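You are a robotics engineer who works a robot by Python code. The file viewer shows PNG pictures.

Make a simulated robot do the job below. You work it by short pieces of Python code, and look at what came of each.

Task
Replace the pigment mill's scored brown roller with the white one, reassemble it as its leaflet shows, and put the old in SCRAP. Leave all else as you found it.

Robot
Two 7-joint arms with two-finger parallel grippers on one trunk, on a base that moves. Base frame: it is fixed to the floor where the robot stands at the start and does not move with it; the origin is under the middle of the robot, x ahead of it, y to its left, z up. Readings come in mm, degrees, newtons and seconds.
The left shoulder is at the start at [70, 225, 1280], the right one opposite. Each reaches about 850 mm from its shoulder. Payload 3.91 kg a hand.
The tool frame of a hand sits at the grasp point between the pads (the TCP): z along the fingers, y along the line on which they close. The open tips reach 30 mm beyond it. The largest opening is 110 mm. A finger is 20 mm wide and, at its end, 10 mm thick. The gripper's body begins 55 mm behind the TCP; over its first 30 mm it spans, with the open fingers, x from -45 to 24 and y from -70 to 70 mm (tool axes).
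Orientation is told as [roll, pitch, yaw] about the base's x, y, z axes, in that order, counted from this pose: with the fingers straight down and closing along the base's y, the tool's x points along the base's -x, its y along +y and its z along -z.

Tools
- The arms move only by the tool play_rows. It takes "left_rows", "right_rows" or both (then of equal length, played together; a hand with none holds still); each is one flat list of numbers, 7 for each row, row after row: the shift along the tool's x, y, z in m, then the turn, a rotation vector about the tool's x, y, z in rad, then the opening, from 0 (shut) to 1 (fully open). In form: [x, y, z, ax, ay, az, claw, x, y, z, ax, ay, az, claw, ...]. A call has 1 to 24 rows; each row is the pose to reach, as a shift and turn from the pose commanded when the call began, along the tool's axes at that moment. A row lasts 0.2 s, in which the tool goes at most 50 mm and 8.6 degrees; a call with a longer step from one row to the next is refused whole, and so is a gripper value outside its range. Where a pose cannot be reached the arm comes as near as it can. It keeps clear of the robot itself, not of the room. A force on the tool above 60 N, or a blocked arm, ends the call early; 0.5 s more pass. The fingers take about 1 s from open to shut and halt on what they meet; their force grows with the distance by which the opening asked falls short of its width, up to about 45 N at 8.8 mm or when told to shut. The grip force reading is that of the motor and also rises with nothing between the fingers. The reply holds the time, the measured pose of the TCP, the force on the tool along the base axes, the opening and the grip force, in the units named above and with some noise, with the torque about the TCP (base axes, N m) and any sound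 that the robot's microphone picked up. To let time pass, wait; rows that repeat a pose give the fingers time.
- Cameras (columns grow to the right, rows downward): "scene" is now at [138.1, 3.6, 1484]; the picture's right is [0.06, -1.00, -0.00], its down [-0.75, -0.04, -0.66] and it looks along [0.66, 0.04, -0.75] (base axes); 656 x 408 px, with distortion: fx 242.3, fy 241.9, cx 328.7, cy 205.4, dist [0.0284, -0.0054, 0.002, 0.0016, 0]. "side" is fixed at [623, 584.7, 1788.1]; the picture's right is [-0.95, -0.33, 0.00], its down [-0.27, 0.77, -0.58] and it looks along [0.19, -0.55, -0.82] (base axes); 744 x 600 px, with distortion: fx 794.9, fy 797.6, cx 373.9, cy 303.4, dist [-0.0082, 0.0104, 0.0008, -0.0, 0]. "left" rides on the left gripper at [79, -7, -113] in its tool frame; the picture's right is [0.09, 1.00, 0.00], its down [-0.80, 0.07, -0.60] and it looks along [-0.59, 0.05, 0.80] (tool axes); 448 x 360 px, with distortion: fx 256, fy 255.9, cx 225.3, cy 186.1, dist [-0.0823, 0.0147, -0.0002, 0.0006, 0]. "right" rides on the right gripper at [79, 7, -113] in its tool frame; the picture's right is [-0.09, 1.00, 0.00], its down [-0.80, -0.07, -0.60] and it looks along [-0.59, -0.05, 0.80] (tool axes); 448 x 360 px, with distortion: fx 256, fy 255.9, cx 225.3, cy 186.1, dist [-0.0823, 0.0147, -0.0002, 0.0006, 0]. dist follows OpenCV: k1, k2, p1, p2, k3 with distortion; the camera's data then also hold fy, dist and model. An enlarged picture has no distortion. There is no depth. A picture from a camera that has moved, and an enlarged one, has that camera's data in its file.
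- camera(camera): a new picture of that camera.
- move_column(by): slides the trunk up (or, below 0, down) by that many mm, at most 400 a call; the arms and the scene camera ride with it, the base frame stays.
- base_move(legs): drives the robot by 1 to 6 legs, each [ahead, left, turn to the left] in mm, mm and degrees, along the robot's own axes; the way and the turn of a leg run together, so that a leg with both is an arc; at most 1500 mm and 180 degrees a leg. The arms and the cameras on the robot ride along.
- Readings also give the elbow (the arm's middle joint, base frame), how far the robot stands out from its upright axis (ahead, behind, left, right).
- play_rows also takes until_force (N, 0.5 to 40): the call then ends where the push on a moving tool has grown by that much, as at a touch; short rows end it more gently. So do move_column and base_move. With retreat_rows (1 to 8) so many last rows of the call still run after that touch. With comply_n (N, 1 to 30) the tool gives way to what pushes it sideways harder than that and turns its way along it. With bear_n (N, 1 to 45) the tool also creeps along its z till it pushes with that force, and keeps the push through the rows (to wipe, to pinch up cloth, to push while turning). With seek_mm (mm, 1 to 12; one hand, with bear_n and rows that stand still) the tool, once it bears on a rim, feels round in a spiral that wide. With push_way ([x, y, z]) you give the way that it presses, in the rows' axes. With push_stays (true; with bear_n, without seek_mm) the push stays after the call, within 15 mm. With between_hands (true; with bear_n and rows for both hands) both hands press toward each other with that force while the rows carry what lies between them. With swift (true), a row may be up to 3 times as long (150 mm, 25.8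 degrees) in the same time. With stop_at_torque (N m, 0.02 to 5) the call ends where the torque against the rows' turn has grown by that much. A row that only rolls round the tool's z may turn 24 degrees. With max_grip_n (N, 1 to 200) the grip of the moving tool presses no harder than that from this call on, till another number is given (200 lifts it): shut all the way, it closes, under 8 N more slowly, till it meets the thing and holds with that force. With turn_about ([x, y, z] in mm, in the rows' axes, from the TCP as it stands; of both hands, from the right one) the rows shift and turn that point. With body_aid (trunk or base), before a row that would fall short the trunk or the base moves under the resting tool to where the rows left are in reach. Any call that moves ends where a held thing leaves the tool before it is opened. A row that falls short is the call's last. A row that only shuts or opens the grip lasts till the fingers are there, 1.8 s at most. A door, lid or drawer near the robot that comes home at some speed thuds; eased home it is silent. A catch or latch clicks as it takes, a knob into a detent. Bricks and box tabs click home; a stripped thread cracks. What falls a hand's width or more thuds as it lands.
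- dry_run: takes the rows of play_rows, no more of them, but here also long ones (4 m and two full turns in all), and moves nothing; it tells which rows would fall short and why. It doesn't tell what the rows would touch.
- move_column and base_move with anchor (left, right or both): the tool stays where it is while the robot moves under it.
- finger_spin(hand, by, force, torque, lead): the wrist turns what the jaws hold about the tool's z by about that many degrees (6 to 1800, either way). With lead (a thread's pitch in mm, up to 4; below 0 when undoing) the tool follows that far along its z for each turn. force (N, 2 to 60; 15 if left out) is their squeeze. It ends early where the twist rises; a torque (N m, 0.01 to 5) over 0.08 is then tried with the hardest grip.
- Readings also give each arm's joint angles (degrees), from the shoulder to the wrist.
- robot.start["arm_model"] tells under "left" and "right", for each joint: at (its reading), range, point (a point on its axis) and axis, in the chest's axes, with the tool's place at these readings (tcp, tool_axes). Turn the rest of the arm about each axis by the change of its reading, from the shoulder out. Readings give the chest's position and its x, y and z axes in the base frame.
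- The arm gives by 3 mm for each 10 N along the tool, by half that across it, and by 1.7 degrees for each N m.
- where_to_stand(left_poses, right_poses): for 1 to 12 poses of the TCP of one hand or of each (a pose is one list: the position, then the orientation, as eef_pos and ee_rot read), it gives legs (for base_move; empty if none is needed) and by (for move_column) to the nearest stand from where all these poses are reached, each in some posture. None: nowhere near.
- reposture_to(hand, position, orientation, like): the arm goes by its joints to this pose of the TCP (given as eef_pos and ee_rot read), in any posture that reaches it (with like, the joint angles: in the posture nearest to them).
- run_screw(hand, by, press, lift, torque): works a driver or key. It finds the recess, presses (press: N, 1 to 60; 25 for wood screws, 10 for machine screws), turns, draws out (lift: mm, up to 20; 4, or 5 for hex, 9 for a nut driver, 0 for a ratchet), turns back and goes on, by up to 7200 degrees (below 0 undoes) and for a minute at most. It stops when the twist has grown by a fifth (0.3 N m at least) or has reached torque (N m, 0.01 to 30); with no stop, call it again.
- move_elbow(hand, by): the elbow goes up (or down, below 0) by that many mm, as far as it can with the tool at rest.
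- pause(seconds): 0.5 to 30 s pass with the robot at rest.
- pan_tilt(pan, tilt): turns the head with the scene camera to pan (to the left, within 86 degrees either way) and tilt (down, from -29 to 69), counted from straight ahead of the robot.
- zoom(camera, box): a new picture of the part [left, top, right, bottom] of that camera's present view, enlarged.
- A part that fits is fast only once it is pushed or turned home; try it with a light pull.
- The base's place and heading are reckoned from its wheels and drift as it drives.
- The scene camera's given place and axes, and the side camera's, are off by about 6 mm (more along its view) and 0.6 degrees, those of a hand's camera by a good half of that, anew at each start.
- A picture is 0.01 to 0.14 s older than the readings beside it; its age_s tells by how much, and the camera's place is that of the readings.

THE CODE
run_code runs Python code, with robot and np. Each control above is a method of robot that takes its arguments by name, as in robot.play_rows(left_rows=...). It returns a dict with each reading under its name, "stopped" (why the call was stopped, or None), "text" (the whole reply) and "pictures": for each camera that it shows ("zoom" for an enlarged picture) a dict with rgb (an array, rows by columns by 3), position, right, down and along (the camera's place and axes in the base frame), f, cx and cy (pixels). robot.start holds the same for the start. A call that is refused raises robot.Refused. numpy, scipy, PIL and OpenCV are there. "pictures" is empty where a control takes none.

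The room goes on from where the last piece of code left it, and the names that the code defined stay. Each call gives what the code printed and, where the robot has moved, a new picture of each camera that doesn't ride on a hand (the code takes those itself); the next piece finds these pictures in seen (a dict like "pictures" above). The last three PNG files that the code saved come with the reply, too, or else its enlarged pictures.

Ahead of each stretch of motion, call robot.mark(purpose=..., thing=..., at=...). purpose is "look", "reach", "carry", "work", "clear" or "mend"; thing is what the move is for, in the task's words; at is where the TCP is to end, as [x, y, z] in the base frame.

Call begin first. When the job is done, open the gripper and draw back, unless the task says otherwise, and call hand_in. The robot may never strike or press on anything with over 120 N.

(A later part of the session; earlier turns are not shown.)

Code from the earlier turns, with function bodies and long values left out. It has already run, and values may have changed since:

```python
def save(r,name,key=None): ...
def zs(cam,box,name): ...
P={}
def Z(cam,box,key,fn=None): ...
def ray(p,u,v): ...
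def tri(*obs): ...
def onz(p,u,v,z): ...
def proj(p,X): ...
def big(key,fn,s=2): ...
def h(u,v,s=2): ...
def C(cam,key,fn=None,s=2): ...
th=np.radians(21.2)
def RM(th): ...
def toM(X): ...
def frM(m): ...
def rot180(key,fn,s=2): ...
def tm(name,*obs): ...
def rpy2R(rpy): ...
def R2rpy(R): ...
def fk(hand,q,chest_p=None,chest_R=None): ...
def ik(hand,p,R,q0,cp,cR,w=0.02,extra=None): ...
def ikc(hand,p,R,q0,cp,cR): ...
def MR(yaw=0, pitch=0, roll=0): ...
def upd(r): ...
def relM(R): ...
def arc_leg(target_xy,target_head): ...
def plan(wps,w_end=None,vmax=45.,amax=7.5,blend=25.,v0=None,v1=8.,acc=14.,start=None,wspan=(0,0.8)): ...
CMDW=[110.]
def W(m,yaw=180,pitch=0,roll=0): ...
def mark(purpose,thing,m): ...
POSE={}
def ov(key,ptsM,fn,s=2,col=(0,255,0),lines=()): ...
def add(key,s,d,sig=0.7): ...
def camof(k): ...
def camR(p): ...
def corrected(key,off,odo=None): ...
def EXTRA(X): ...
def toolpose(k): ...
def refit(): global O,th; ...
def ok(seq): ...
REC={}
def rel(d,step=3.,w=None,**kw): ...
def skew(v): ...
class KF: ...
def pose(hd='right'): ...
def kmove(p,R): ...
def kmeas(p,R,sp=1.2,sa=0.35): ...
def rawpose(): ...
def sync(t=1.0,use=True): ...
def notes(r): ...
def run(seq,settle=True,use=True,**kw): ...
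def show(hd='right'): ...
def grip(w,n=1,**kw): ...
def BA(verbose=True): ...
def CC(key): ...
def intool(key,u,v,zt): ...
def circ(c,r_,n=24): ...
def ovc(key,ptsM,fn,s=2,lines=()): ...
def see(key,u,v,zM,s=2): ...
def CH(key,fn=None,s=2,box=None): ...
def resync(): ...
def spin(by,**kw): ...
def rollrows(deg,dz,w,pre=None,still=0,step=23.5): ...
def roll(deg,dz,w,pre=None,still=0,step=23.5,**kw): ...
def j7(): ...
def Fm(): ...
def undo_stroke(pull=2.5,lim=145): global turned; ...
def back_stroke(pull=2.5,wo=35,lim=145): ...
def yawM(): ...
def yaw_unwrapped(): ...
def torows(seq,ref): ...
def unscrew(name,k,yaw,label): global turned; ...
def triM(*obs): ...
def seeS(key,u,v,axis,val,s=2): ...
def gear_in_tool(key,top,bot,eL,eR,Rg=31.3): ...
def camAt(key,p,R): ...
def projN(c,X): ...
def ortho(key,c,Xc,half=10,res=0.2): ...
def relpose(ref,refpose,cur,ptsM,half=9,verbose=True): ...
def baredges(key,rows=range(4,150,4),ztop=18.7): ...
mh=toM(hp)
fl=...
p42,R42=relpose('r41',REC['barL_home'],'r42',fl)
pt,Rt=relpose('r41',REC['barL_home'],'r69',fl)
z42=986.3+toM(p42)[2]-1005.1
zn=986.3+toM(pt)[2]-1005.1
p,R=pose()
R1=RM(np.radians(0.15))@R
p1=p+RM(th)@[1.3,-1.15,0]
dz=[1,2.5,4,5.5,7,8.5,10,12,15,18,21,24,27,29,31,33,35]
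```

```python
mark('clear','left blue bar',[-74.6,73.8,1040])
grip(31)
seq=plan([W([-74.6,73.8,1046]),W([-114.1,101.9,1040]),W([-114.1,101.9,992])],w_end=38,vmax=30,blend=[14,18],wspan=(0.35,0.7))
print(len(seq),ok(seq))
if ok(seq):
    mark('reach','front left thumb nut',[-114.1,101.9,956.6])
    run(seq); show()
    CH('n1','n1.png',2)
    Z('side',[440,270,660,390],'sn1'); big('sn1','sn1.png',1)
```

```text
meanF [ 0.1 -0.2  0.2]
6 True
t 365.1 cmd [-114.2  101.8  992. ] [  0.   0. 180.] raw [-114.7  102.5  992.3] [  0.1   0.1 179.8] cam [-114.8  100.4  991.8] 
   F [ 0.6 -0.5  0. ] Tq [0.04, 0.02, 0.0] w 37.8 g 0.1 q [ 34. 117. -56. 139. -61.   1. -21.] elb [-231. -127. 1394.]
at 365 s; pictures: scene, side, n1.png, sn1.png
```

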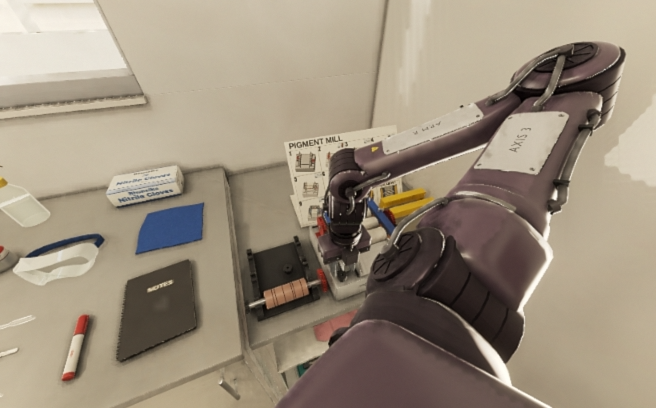

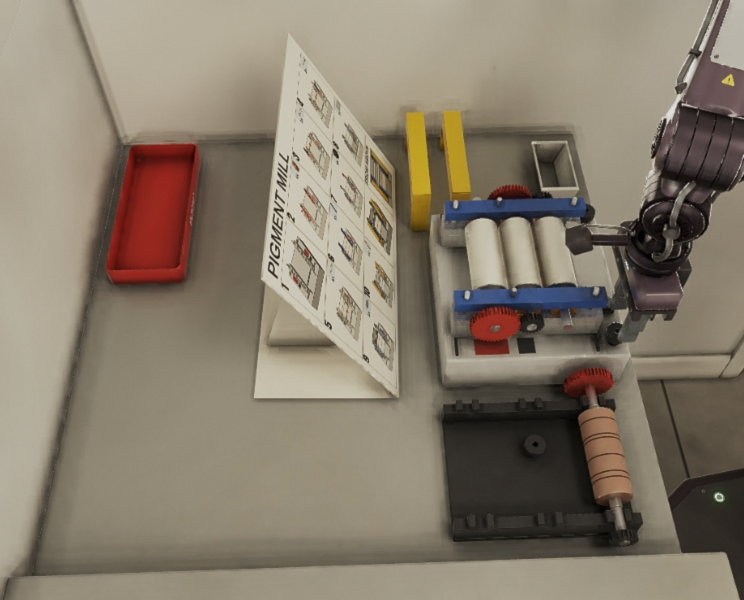

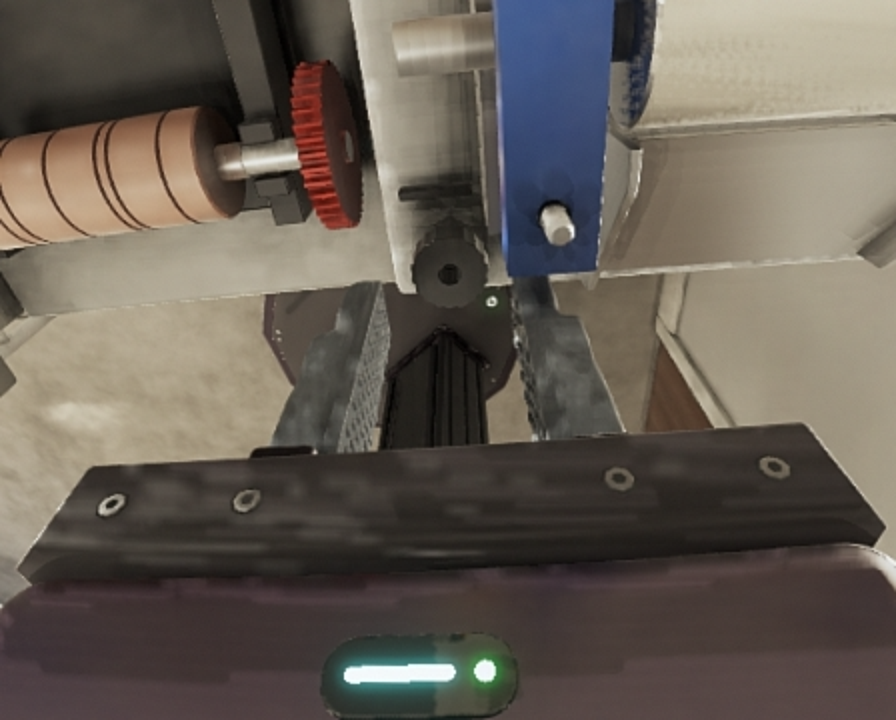

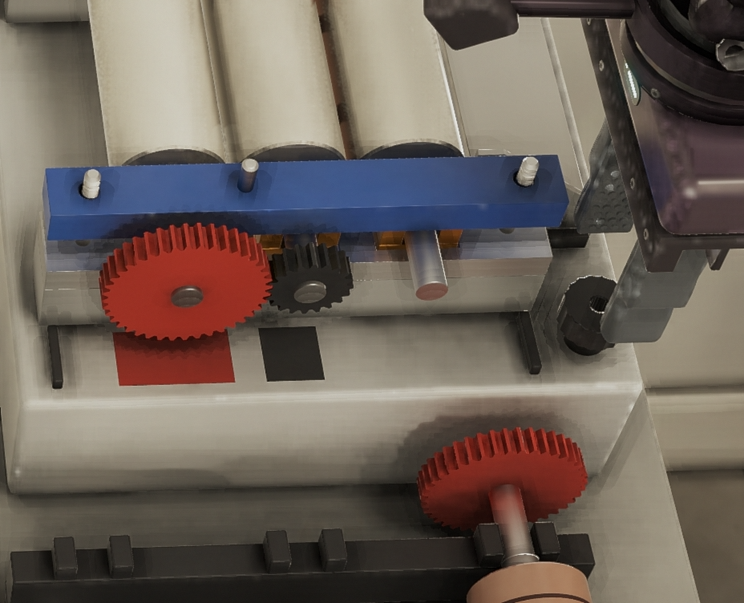

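```python
print('nut',see('n1',449,273,937.5), 'stud',see('n1',560,232,994.5))
for v in (60,65,70,75,80): print(v,seeS('sn1',550,237,1,v,1),seeS('sn1',588,237,1,v,1))
CH('n1z','n1z.png',2,box=[165,85,285,181])
big('r39','a.png',2); big('r40','b.png',2)
print(toM(POSE['r39'][0]),toM(POSE['r40'][0]),toM(POSE['r41'][0]))
```

```text
nut [-114.   102.2  937.5] stud [-79.5  74.7 994.5]
60 [-106.8   60.   923.3] [-121.9   60.   922.5]
65 [-104.2   65.   930.6] [-119.1   65.   929.8]
70 [-101.5   70.   937.9] [-116.3   70.   937.1]
75 [-98.8  75.  945.2] [-113.5   75.   944.5]
80 [-96.2  80.  952.5] [-110.7   80.   951.8]
[-113.1  101.3  956.4] [ -76.1   74.7 1006.4] [ -75.    73.3 1004.6]
at 365 s; pictures: n1z.png, a.png, b.png
```

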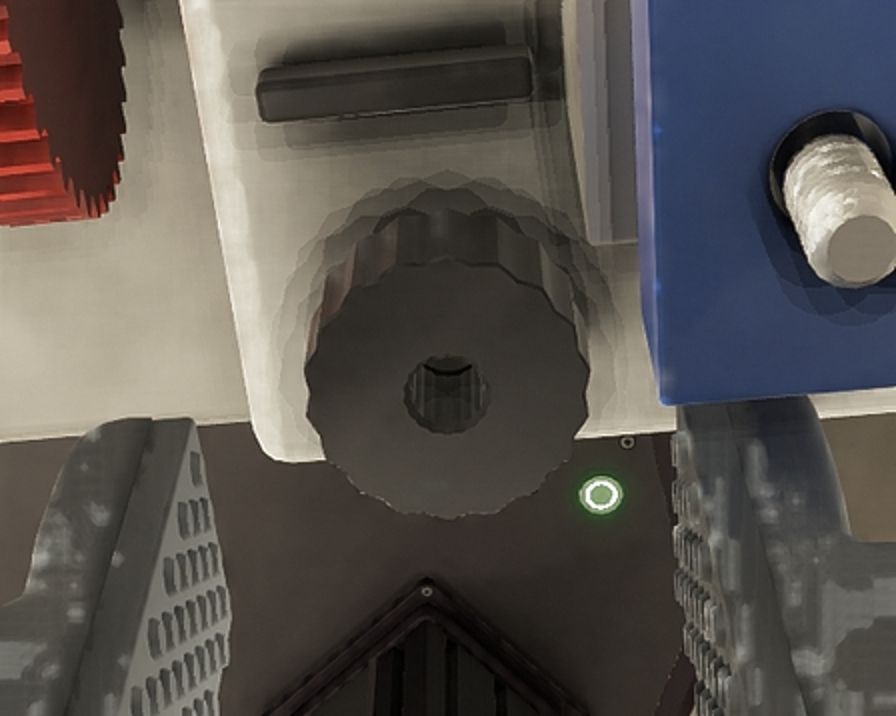

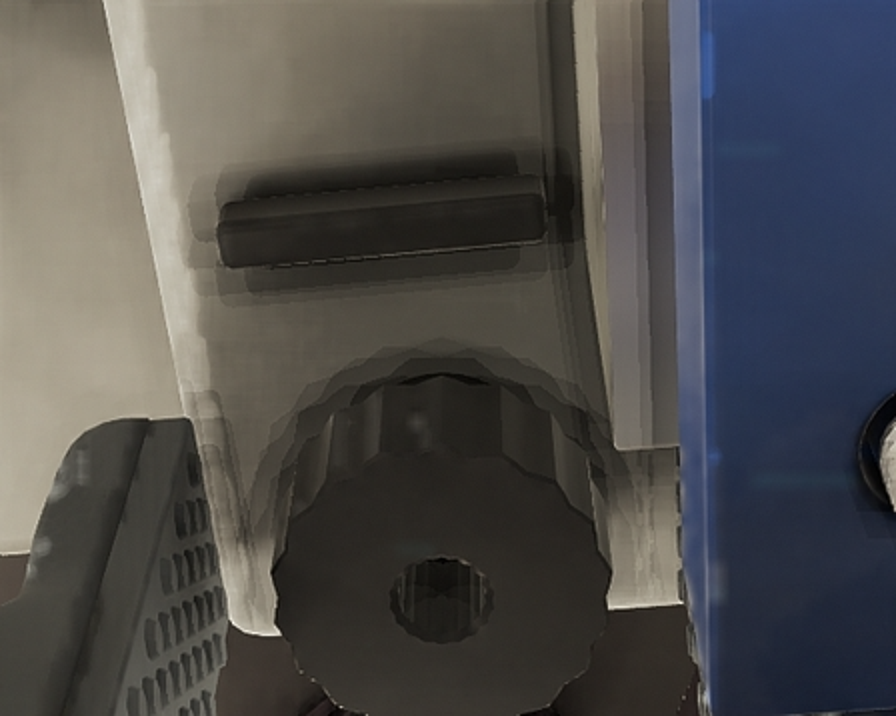

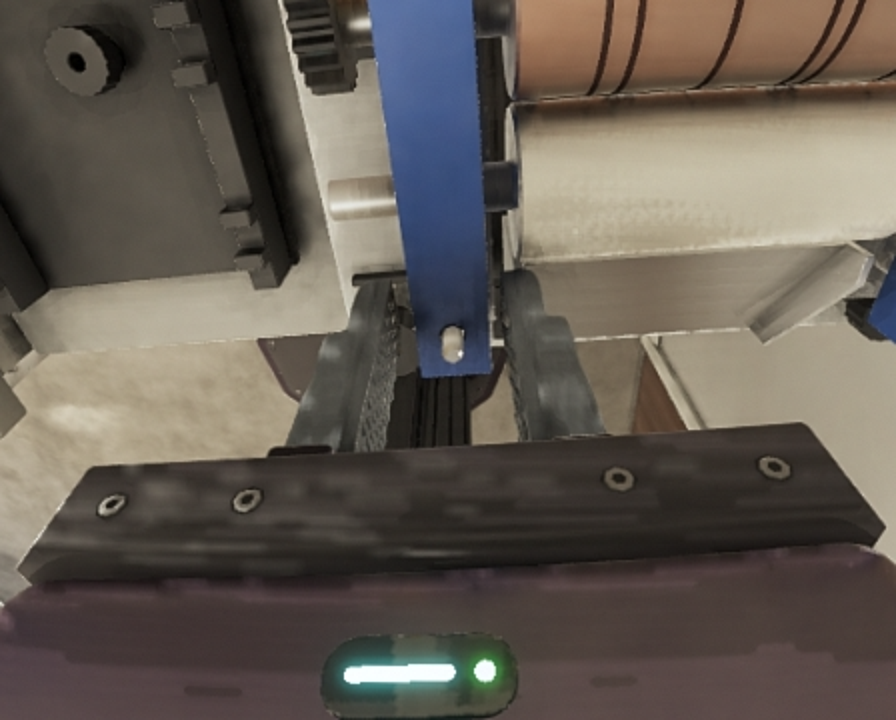

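```python
r=rel([0.2,0.3,-35.4],step=9,until_force=6); print(r['stopped'])
if not r['stopped']:
    grip(0); show(); CH('n2z','n2z.png',2,box=[165,85,285,181])
```

```text
None
meanF [ 0.   0.2 -0.3]
t 367.6 cmd [-113.9  102.2  956.5] [  0.   0. 180.] raw [-114.6  104.   956.3] [  0.    0.  179.9] cam [-113.8  101.9  955.9] 
   F [ 0.2 -0.7  1. ] Tq [0.01, -0.01, -0.01] w 22.8 g 44.9 q [ 31. 112. -60. 136. -58.  -5. -22.] elb [-210. -120. 1378.]
at 368 s; pictures: scene, side, n2z.png
```

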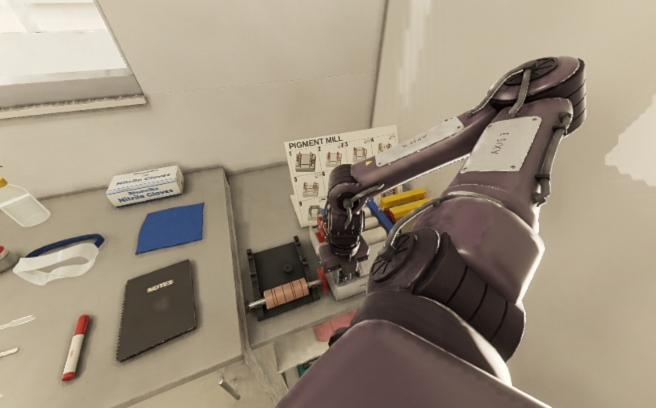

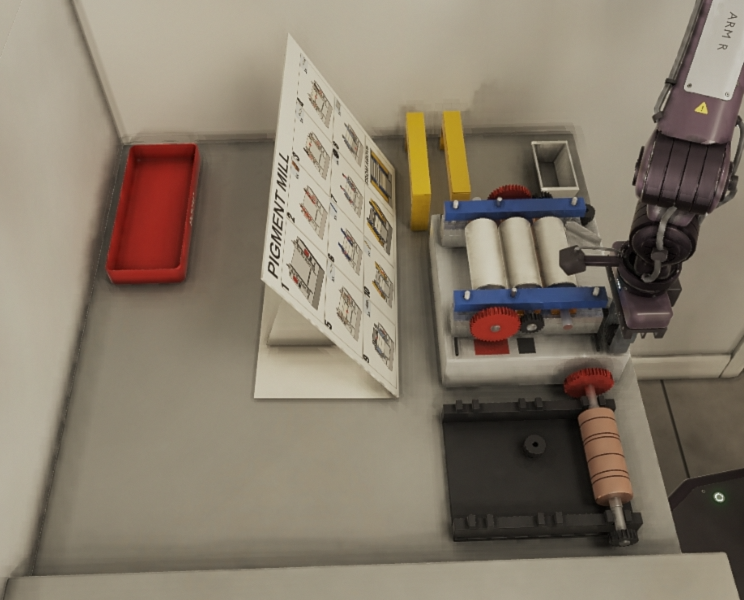

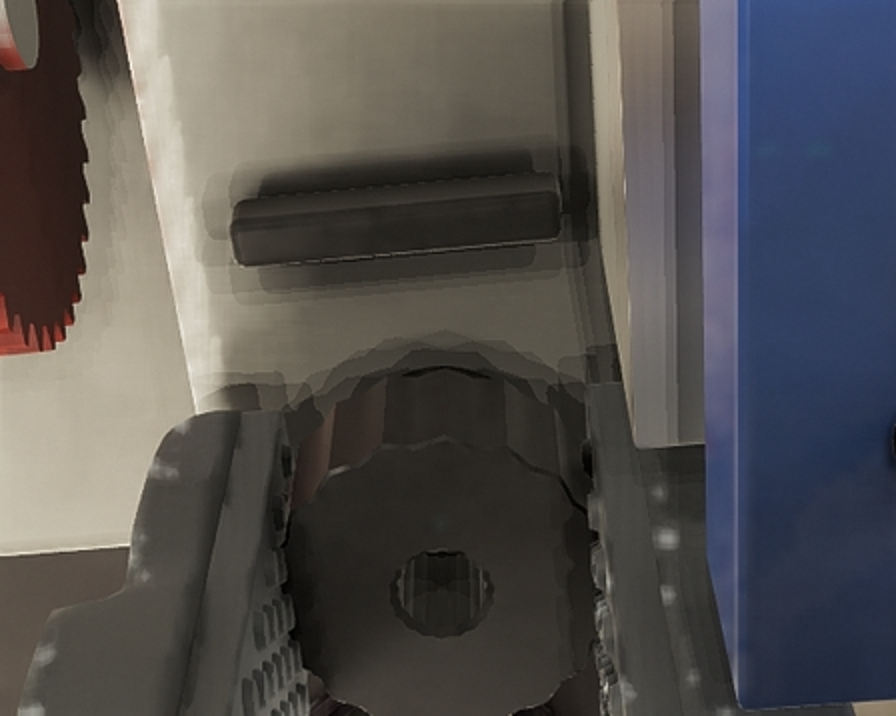

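```python
seq=plan([W([-114,102.2,1025]),W([-100,91,1066],215),W([-80,74.7,1072],297)],vmax=40,amax=8.2,blend=[15,10])
print(len(seq))
if ok(seq):
    mark('carry','front left thumb nut',[-80,74.7,1031])
    run(seq); show()
    CH('n3z','n3z.png',2,box=[165,85,285,181]); CH('n3','n3.png',2)
```

```text
19
t 371.9 cmd [ -79.9   74.8 1072. ] [ -0.  -0. -63.] raw [ -80.1   76.1 1072. ] [ -0.2  -0.2 -63.1] cam [ -79.5   74.9 1071.7] 
   F [0.4 0.4 0. ] Tq [0.01, 0.01, -0.01] w 22.8 g 45.3 q [  33.  130.  -44.  135.  -63.   20. -143.] elb [-275. -113. 1452.]
at 372 s; pictures: scene, side, n3z.png, n3.png
```

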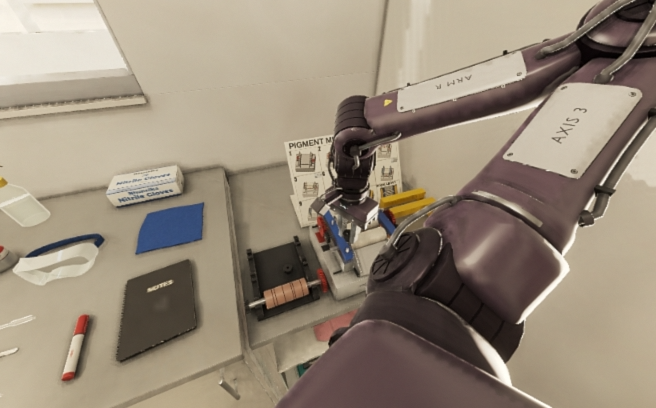

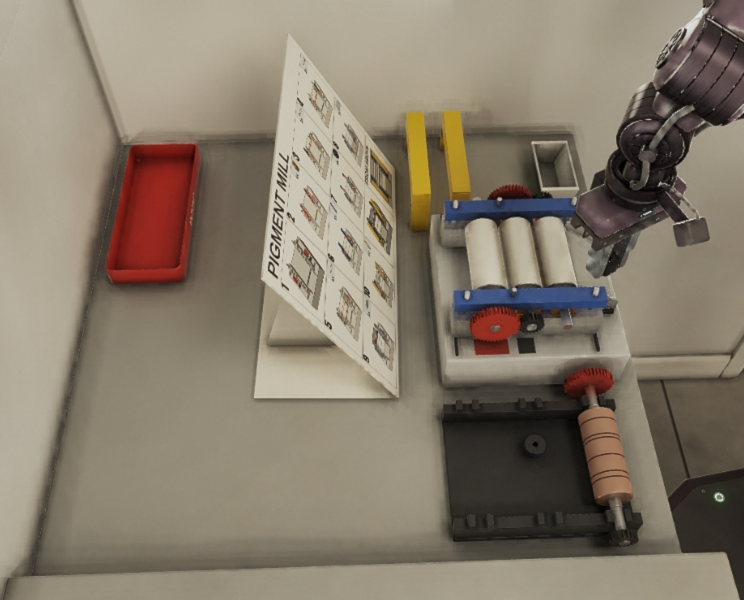

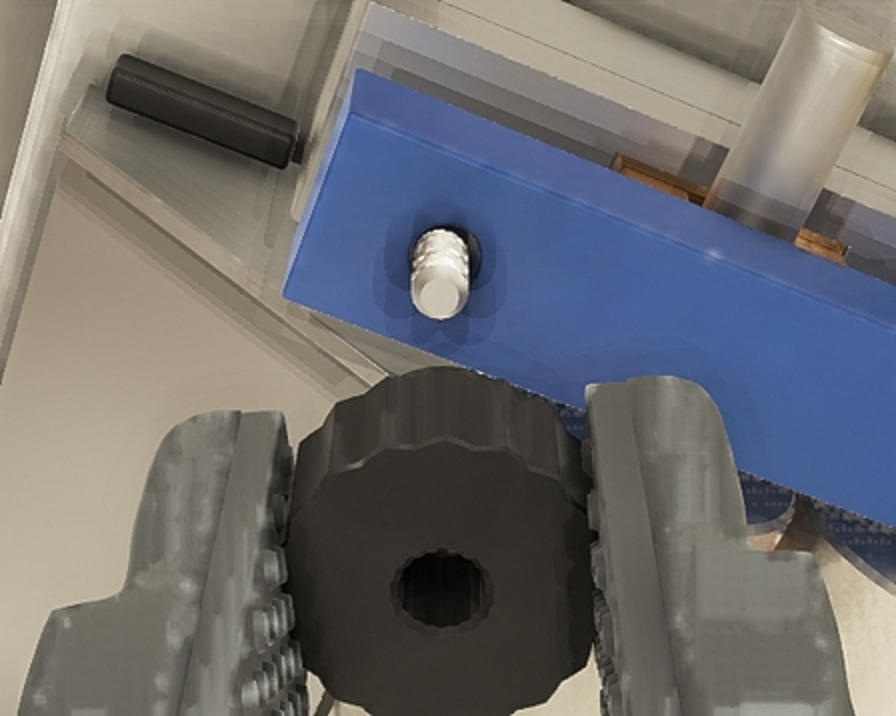

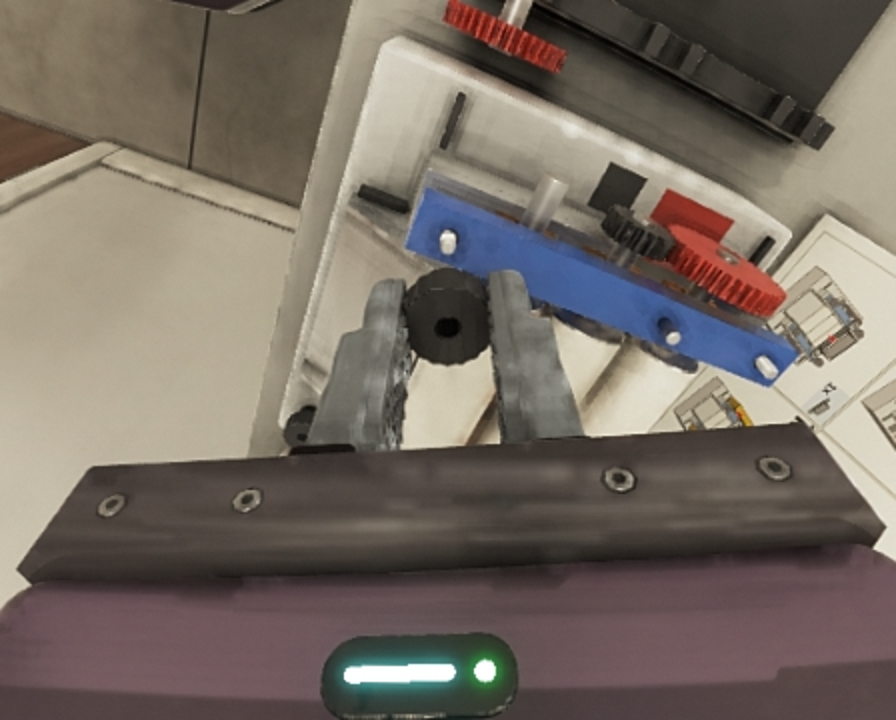

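```python
zt=toM(pose()[0])[2]
st=see('n3z',439,297,994.5); nh=see('n3z',442,592,zt-19)
print('stud',st,'nut hole',nh,'diff',st-nh)
print('stud edges',np.linalg.norm(see('n3z',411,285,993.5)-see('n3z',469,285,993.5)), 'hole dia',np.linalg.norm(see('n3z',391,592,zt-19)-see('n3z',493,592,zt-19)), 'nut dia', np.linalg.norm(see('n3z',283,592,zt-19)-see('n3z',600,592,zt-19)))
print('BL stud',see('n3',767,368,994.5),'pin',see('n3',674,339,1001))
```

```text
stud [-80.7  74.  994.5] nut hole [ -80.    74.3 1053. ] diff [ -0.7  -0.4 -58.5]
stud edges 6.041972919754396 hole dia 8.052948685379114 nut dia 25.027374926535746
BL stud [ 75.8  76.2 994.5] pin [  20.7   75.2 1001. ]
at 372 s; pictures: none, as the robot has not moved
```

```python
seq=plan([W([-80.4,74.4,1040],297)],vmax=16,v1=5)
run(seq,settle=False)
r=rel([0,0,-13],step=1.5,until_force=3,use=False); print(r['stopped']); show()
Z('side',[540,240,660,330],'sn2'); big('sn2','sn2.png',1); CH('n4z','n4z.png',2,box=[165,85,285,181])
```

```text
NOTE ["stopped in row 9 (right hand): the force on the tool changed by as much as was asked; the commanded pose now lies on the row's line, as far along as the tool got"]
stopped in row 9 (right hand): the force on the tool changed by as much as was asked; the commanded pose now lies on the row's line, as far along as the tool got
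t 375.2 cmd [ -80.4   74.4 1028.6] [  0.   0. -63.] raw [ -81.6   72.9 1028.6] [  0.1  -0.1 -63.2] cam [ -79.    74.1 1030.4] 
   F [ 2.3 -1.7  0. ] Tq [-0.01, -0.03, -0.02] w 23.0 g 44.8 q [  30.  126.  -50.  134.  -58.   12. -144.] elb [-254. -114. 1436.]
at 375 s; pictures: scene, side, sn2.png, n4z.png
```

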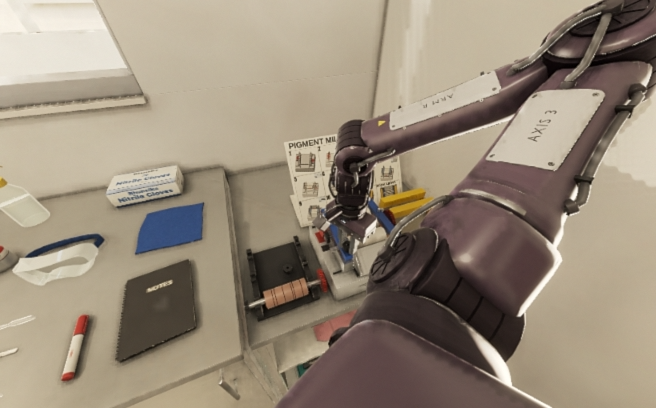

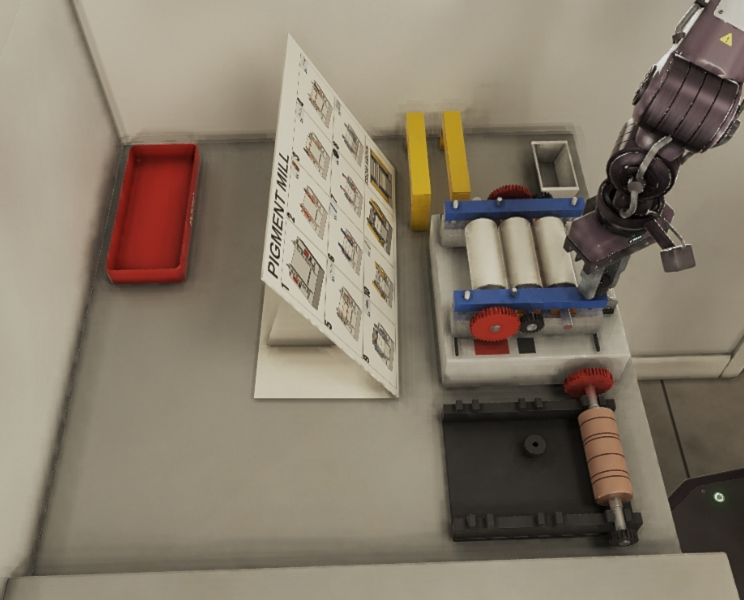

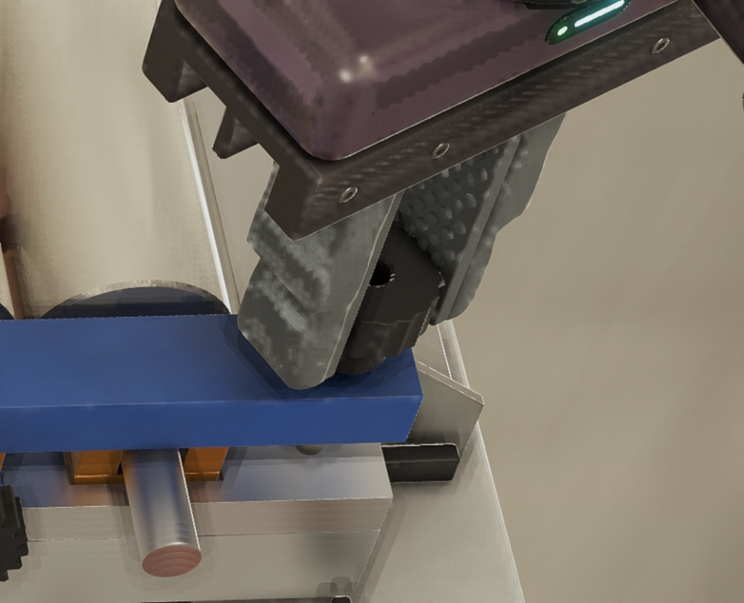

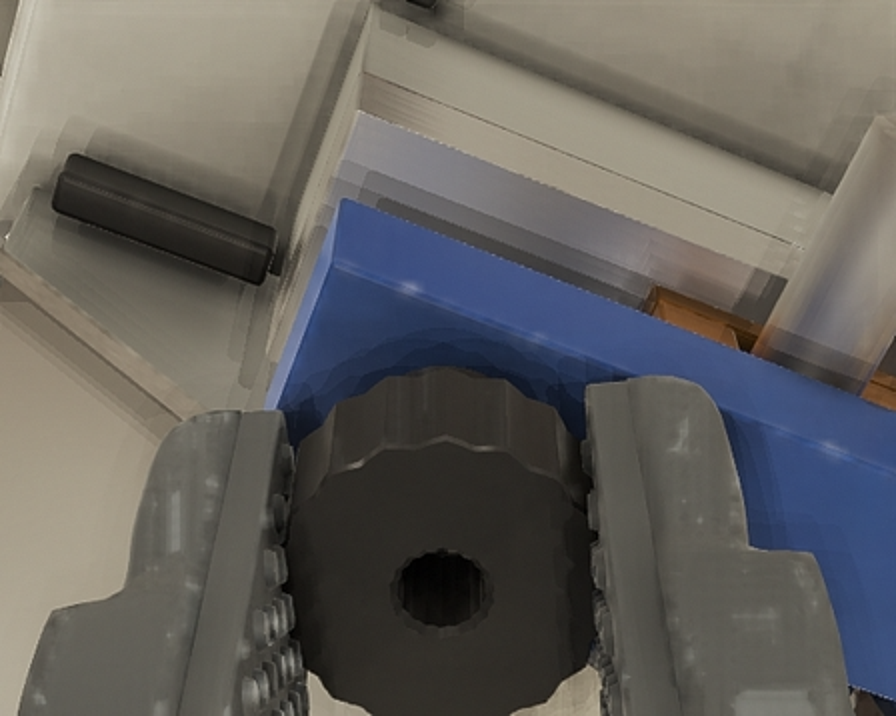

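```python
mark('work','front left thumb nut',[-80.4,74.4,1026])
r=roll(-292,-1.8,0,still=2,stop_at_torque=0.3)
print(r['text'][:1500]); sync(0.5,use=False); show(); print(Fm())
CH('n5z','n5z.png',2,box=[165,85,285,181])
```

```text
t: 378.3
left_eef_pos: [181.4, 472.7, 1193.1]
left_ee_rot: [0.3, 0.0, 59.3]
left_force: [-0.2, 0.7, -0.5]
left_mean force: [0.02, 0.05, 0.11]
left_torque: [0.0, -0.02, 0.0]
left_width: 109.7
left_grasp_force: 0.1
left_joint angles: [130.1, 25.3, -119.1, 86.3, -83.3, 36.1, 143.8]
left_elbow: [-97.0, 365.2, 1460.1]
right_eef_pos: [553.9, -66.6, 1029.8]
right_ee_rot: [-0.1, -0.4, 24.9]
right_force: [1.1, 0.6, 2.5]
right_mean force: [2.26, 1.06, 3.23]
right_torque: [0.02, 0.0, 0.01]
right_width: 23.0
right_grasp_force: 44.6
right_joint angles: [46.5, 119.1, -58.8, 133.4, -70.2, 8.1, 145.8]
right_elbow: [463.0, -326.4, 1387.1]
right joints allow a turn about the tool's z of: [20.0, -320.0]
trunk travel left (down, up): [-783.0, 157.0]
robot x, y, heading: [46.4, -57.5, 59.3]
stands out: [577.0, 265.0, 415.0, 567.0]
chest position: [48.3, -53.9, 1288.2]
chest axes: [[0.5124, 0.8588, -0.0032], [-0.8588, 0.5124, 0.0013], [0.0028, 0.002, 1.0]]
head pan, tilt: [-60.0, 42.0]
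t 378.3 cmd [ -80.4   74.4 1026.8] [0. 0. 5.] raw [ -80.2   74.1 1029.8] [-0.1 -0.4  5. ] cam [ -78.7   73.8 1028.8] 
   F [1.2 0.2 2.5] Tq [0.02, -0.01, 0.01] w 23.0 g 44.6 q [ 46. 119. -59. 133. -70.   8. 146.] elb [-254. -139. 1387.]
[2.5 0.2 3.2]
at 378 s; pictures: scene, side, n5z.png
```

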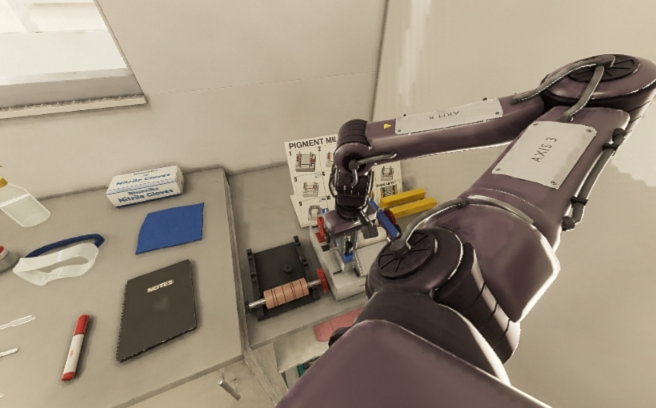

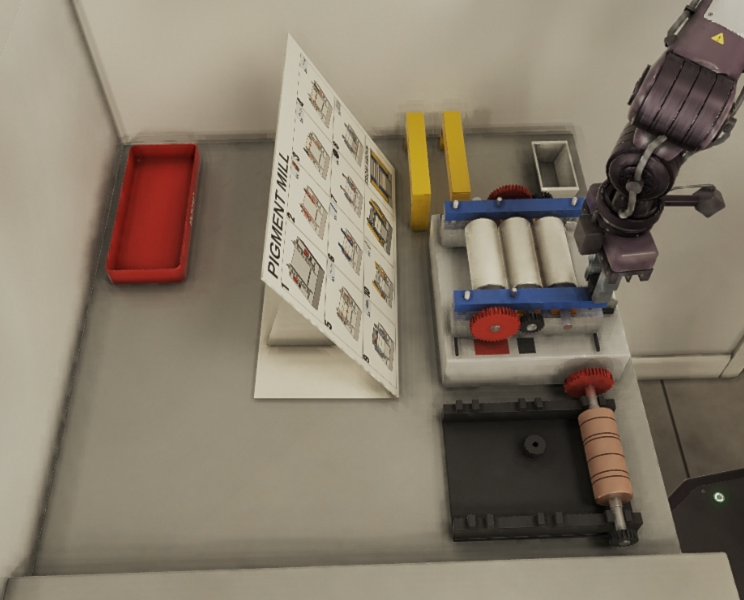

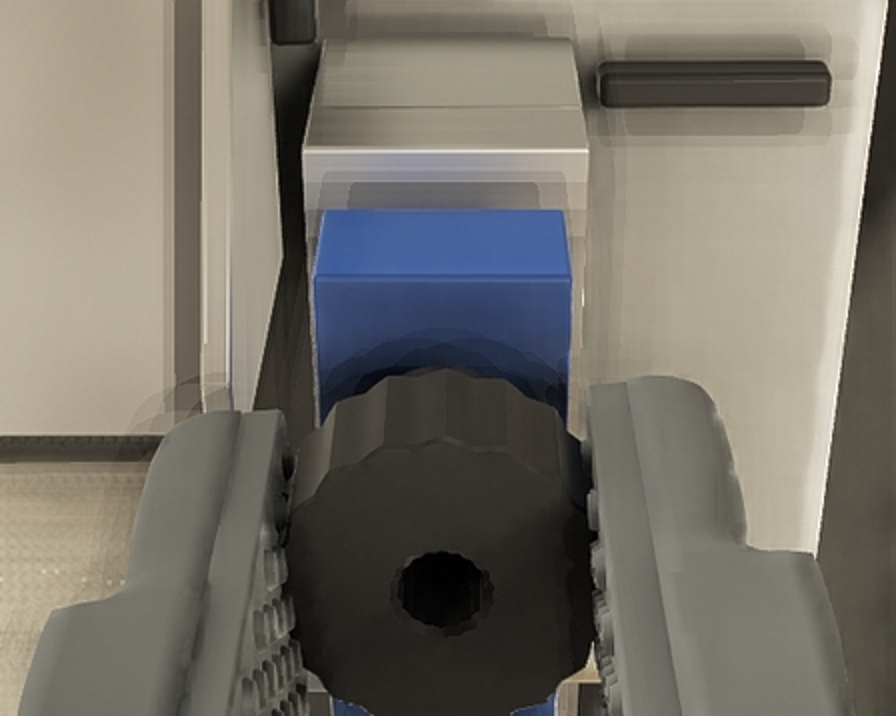

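```python
def back(deg,dxy=(0,0),dz=0,w=33):
    """open and wind the wrist back (ccw), with a slight recentring"""
    p,R=pose(); d=R.T@(RM(th)@np.array([dxy[0],dxy[1],0.]))
    rows=[d[0]/1000,d[1]/1000,0,0,0,0,w/110]
    n=int(np.ceil(abs(deg)/23.5))
    for i in range(1,n+1): rows+=[d[0]/1000,d[1]/1000,-dz*i/n/1000,0,0,-np.radians(deg*i/n),w/110]
    r=upd(robot.play_rows(right_rows=[float(x) for x in rows])); CMDW[0]=w; notes(r)
    if r['stopped']: resync()
    else: kmove(p+R@np.array([d[0],d[1],-dz]),R@RM(-np.radians(deg)))
    return r
TURN={'FL':292}
def stroke(name,dxy=(0,0),tq=0.3,maxdeg=400):
    d=j7()+146
    r=back(d,dxy)
    if r['stopped']: return r
    y0=yawM(); q0=j7(); d=min(146-q0,maxdeg)
    r=roll(-d,-d/360,0,pre=0,still=2,stop_at_torque=tq)
    turned=d if not r['stopped'] else (y0-yawM())%360
    TURN[name]+=turned
    print(name,'turned',round(turned),'tot',round(TURN[name]/360,2),'stop',r['stopped'],'F',Fm() if 'right_mean force' in r else RM(th).T@np.array(r['right_force']),'Tz',r['right_torque'][2],'w',r['right_width'],'z',r['right_eef_pos'][2],'j7',j7())
    return r
r=stroke('FL',(0.4,0))
if not r['stopped']: r=stroke('FL')
```

```text
FL turned 288 tot 1.61 stop None F [-3.6 -1.6  0.1] Tz 0.04 w 24.6 z 1027.4 j7 143.1
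FL turned 289 tot 2.42 stop None F [-3.6 -3.5  2.6] Tz 0.0 w 23.1 z 1026.1 j7 142.7
at 394 s; pictures: scene, side
```

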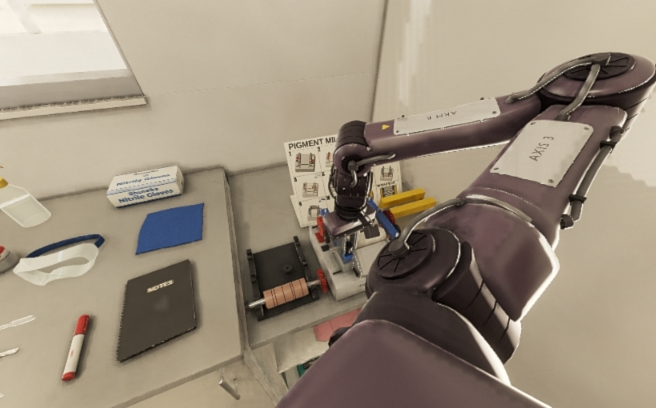

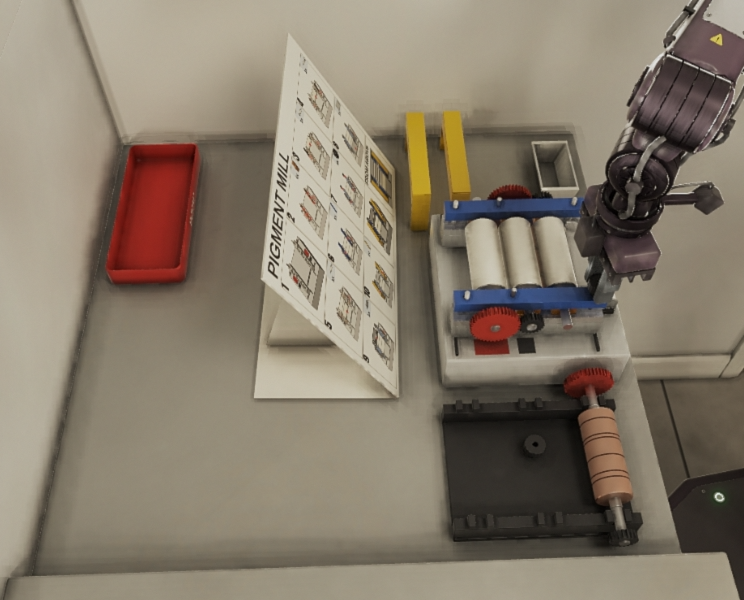

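```python
def stroke(name,dxy=(0,0),tq=0.3,maxdeg=400,step=23.5):
    d=j7()+146
    r=back(d,dxy)
    if r['stopped']: return r
    y0=yawM(); q0=j7(); d=min(148-q0,maxdeg,22*step)
    r=roll(-d,-d/360,0,pre=0,still=1,step=step,stop_at_torque=tq)
    turned=d if not r['stopped'] else (y0-yawM())%360
    TURN[name]+=turned
    print(name,'turned',round(turned),'tot',round(TURN[name]/360,2),'stop',r['stopped'],'F',Fm() if 'right_mean force' in r else RM(th).T@np.array(r['right_force']),'Tz',r['right_torque'][2],'w',r['right_width'],'z',r['right_eef_pos'][2],'j7',j7())
    return r
r=stroke('FL',(-0.3,-0.3))
if not r['stopped']: r=stroke('FL',step=13.3)
show(); CH('n6z','n6z.png',2,box=[165,85,285,181])
```

```text
FL turned 291 tot 3.22 stop None F [-2.8 -0.8  2.8] Tz 0.03 w 24.8 z 1026.5 j7 144.7
FL turned 291 tot 4.03 stop None F [-2.9 -1.3 -0.3] Tz 0.01 w 23.4 z 1024.5 j7 145.0
t 411.1 cmd [ -80.3   74.1 1023.6] [0.  0.  6.4] raw [ -81.6   73.8 1024.5] [-0.1  0.1  5.9] cam [ -78.7   73.8 1028.8] 
   F [-2.9 -1.3 -0.3] Tq [0.1, -0.05, 0.01] w 23.4 g 45.0 q [ 44. 119. -58. 133. -69.   8. 145.] elb [-254. -135. 1388.]
at 411 s; pictures: scene, side, n6z.png
```

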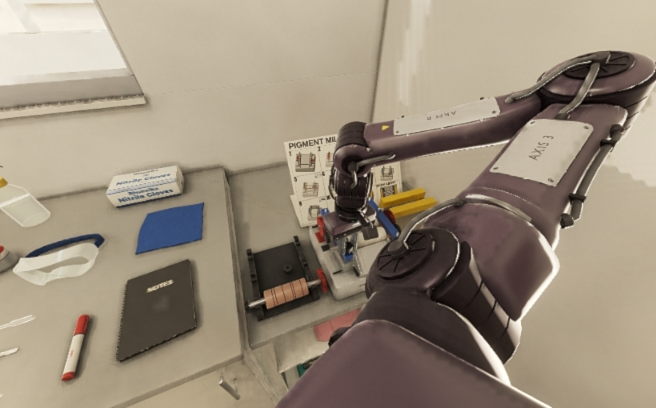

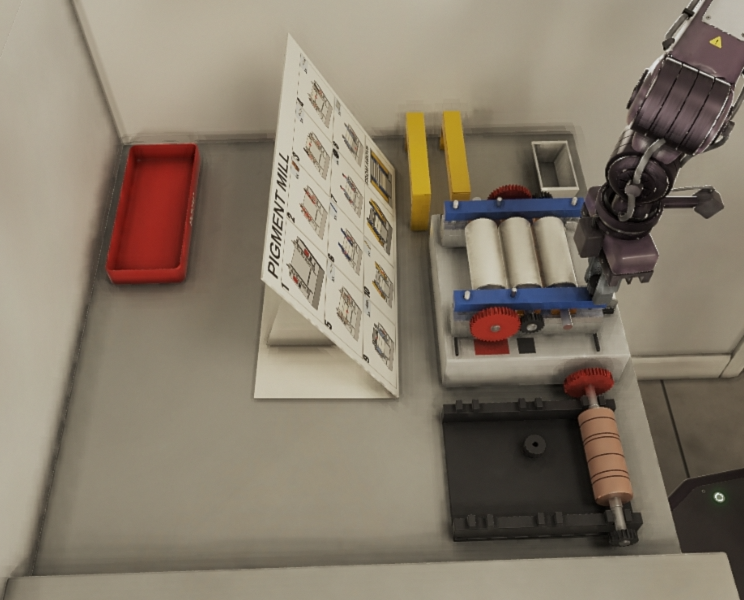

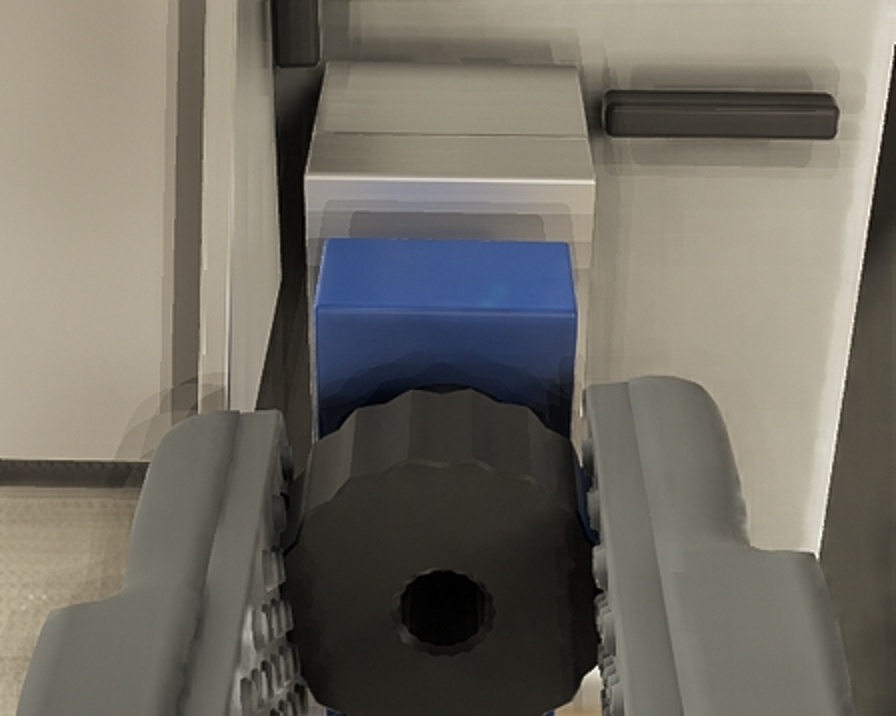

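```python
r=stroke('FL',(-0.2,-0.1),step=12,tq=0.25)
print(r['text'][:200]); sync(0.5,use=False); show(); CH('n7z','n7z.png',2,box=[165,85,285,181])
```

```text
FL turned 264 tot 4.76 stop None F [-1.6 -1.   2.7] Tz 0.0 w 24.6 z 1023.6 j7 117.5
t: 420.0
left_eef_pos: [179.2, 473.1, 1193.1]
left_ee_rot: [0.1, 0.1, 59.0]
left_force: [0.6, -0.8, 0.2]
left_torque: [0.0, 0.02, 0.0]
left_width: 109.7
left_grasp_force: 0.0
left_joint angles: [130.1
t 420.0 cmd [ -80.5   74.  1022.8] [ 0.   0.  33.4] raw [ -80.8   75.2 1023.6] [-0.1 -0.1 33.4] cam [ -80.5   73.3 1023.9] 
   F [-1.6 -1.   2.7] Tq [-0.01, -0.05, 0.0] w 24.6 g 44.5 q [ 44. 119. -58. 133. -68.   8. 118.] elb [-254. -136. 1394.]
at 420 s; pictures: scene, side, n7z.png
```

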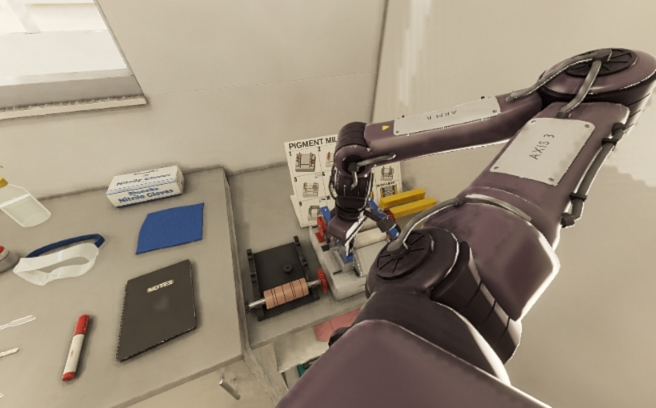

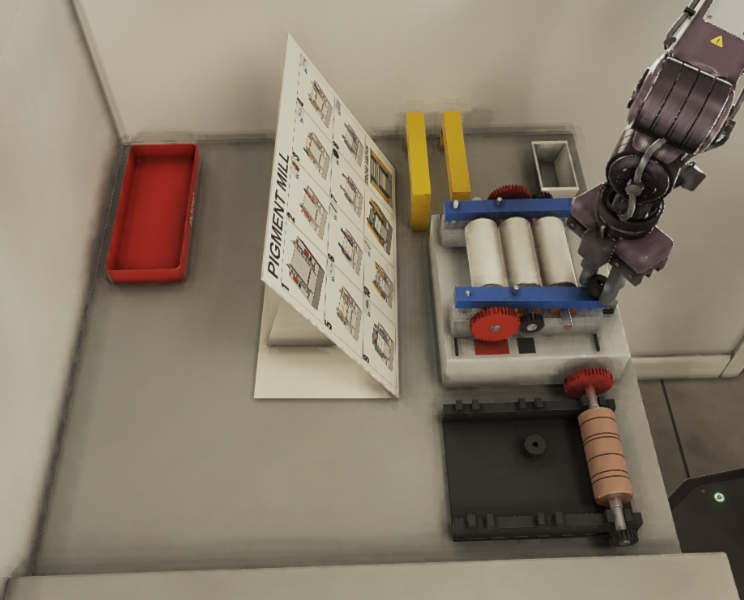

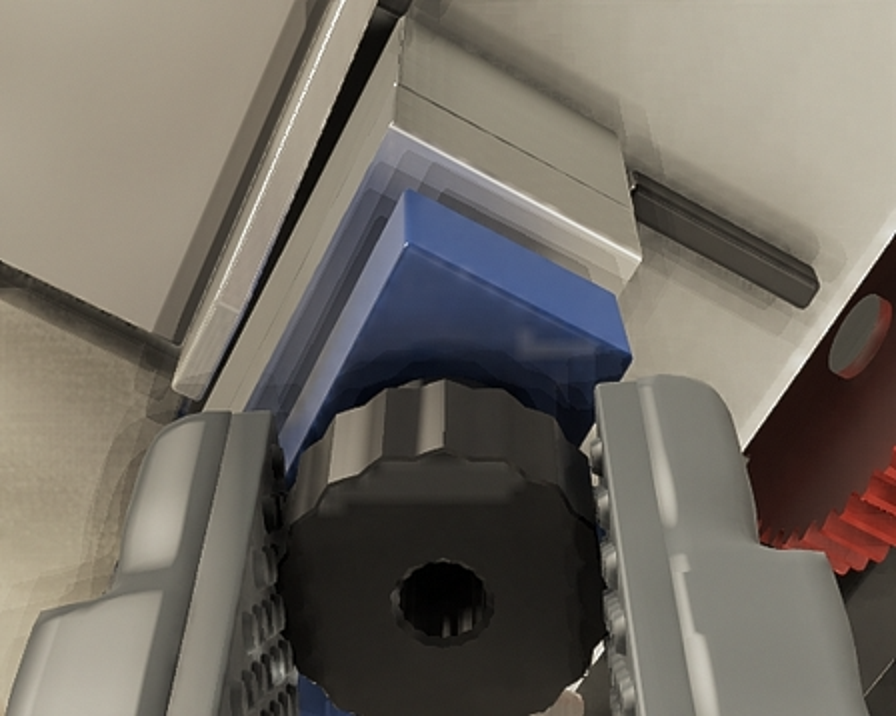

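```python
Z('side',[440,270,660,390],'sn3'); big('sn3','sn3.png',2); big('sn1','sn1b.png',2)
```

```text
at 420 s; pictures: sn3.png, sn1b.png
```

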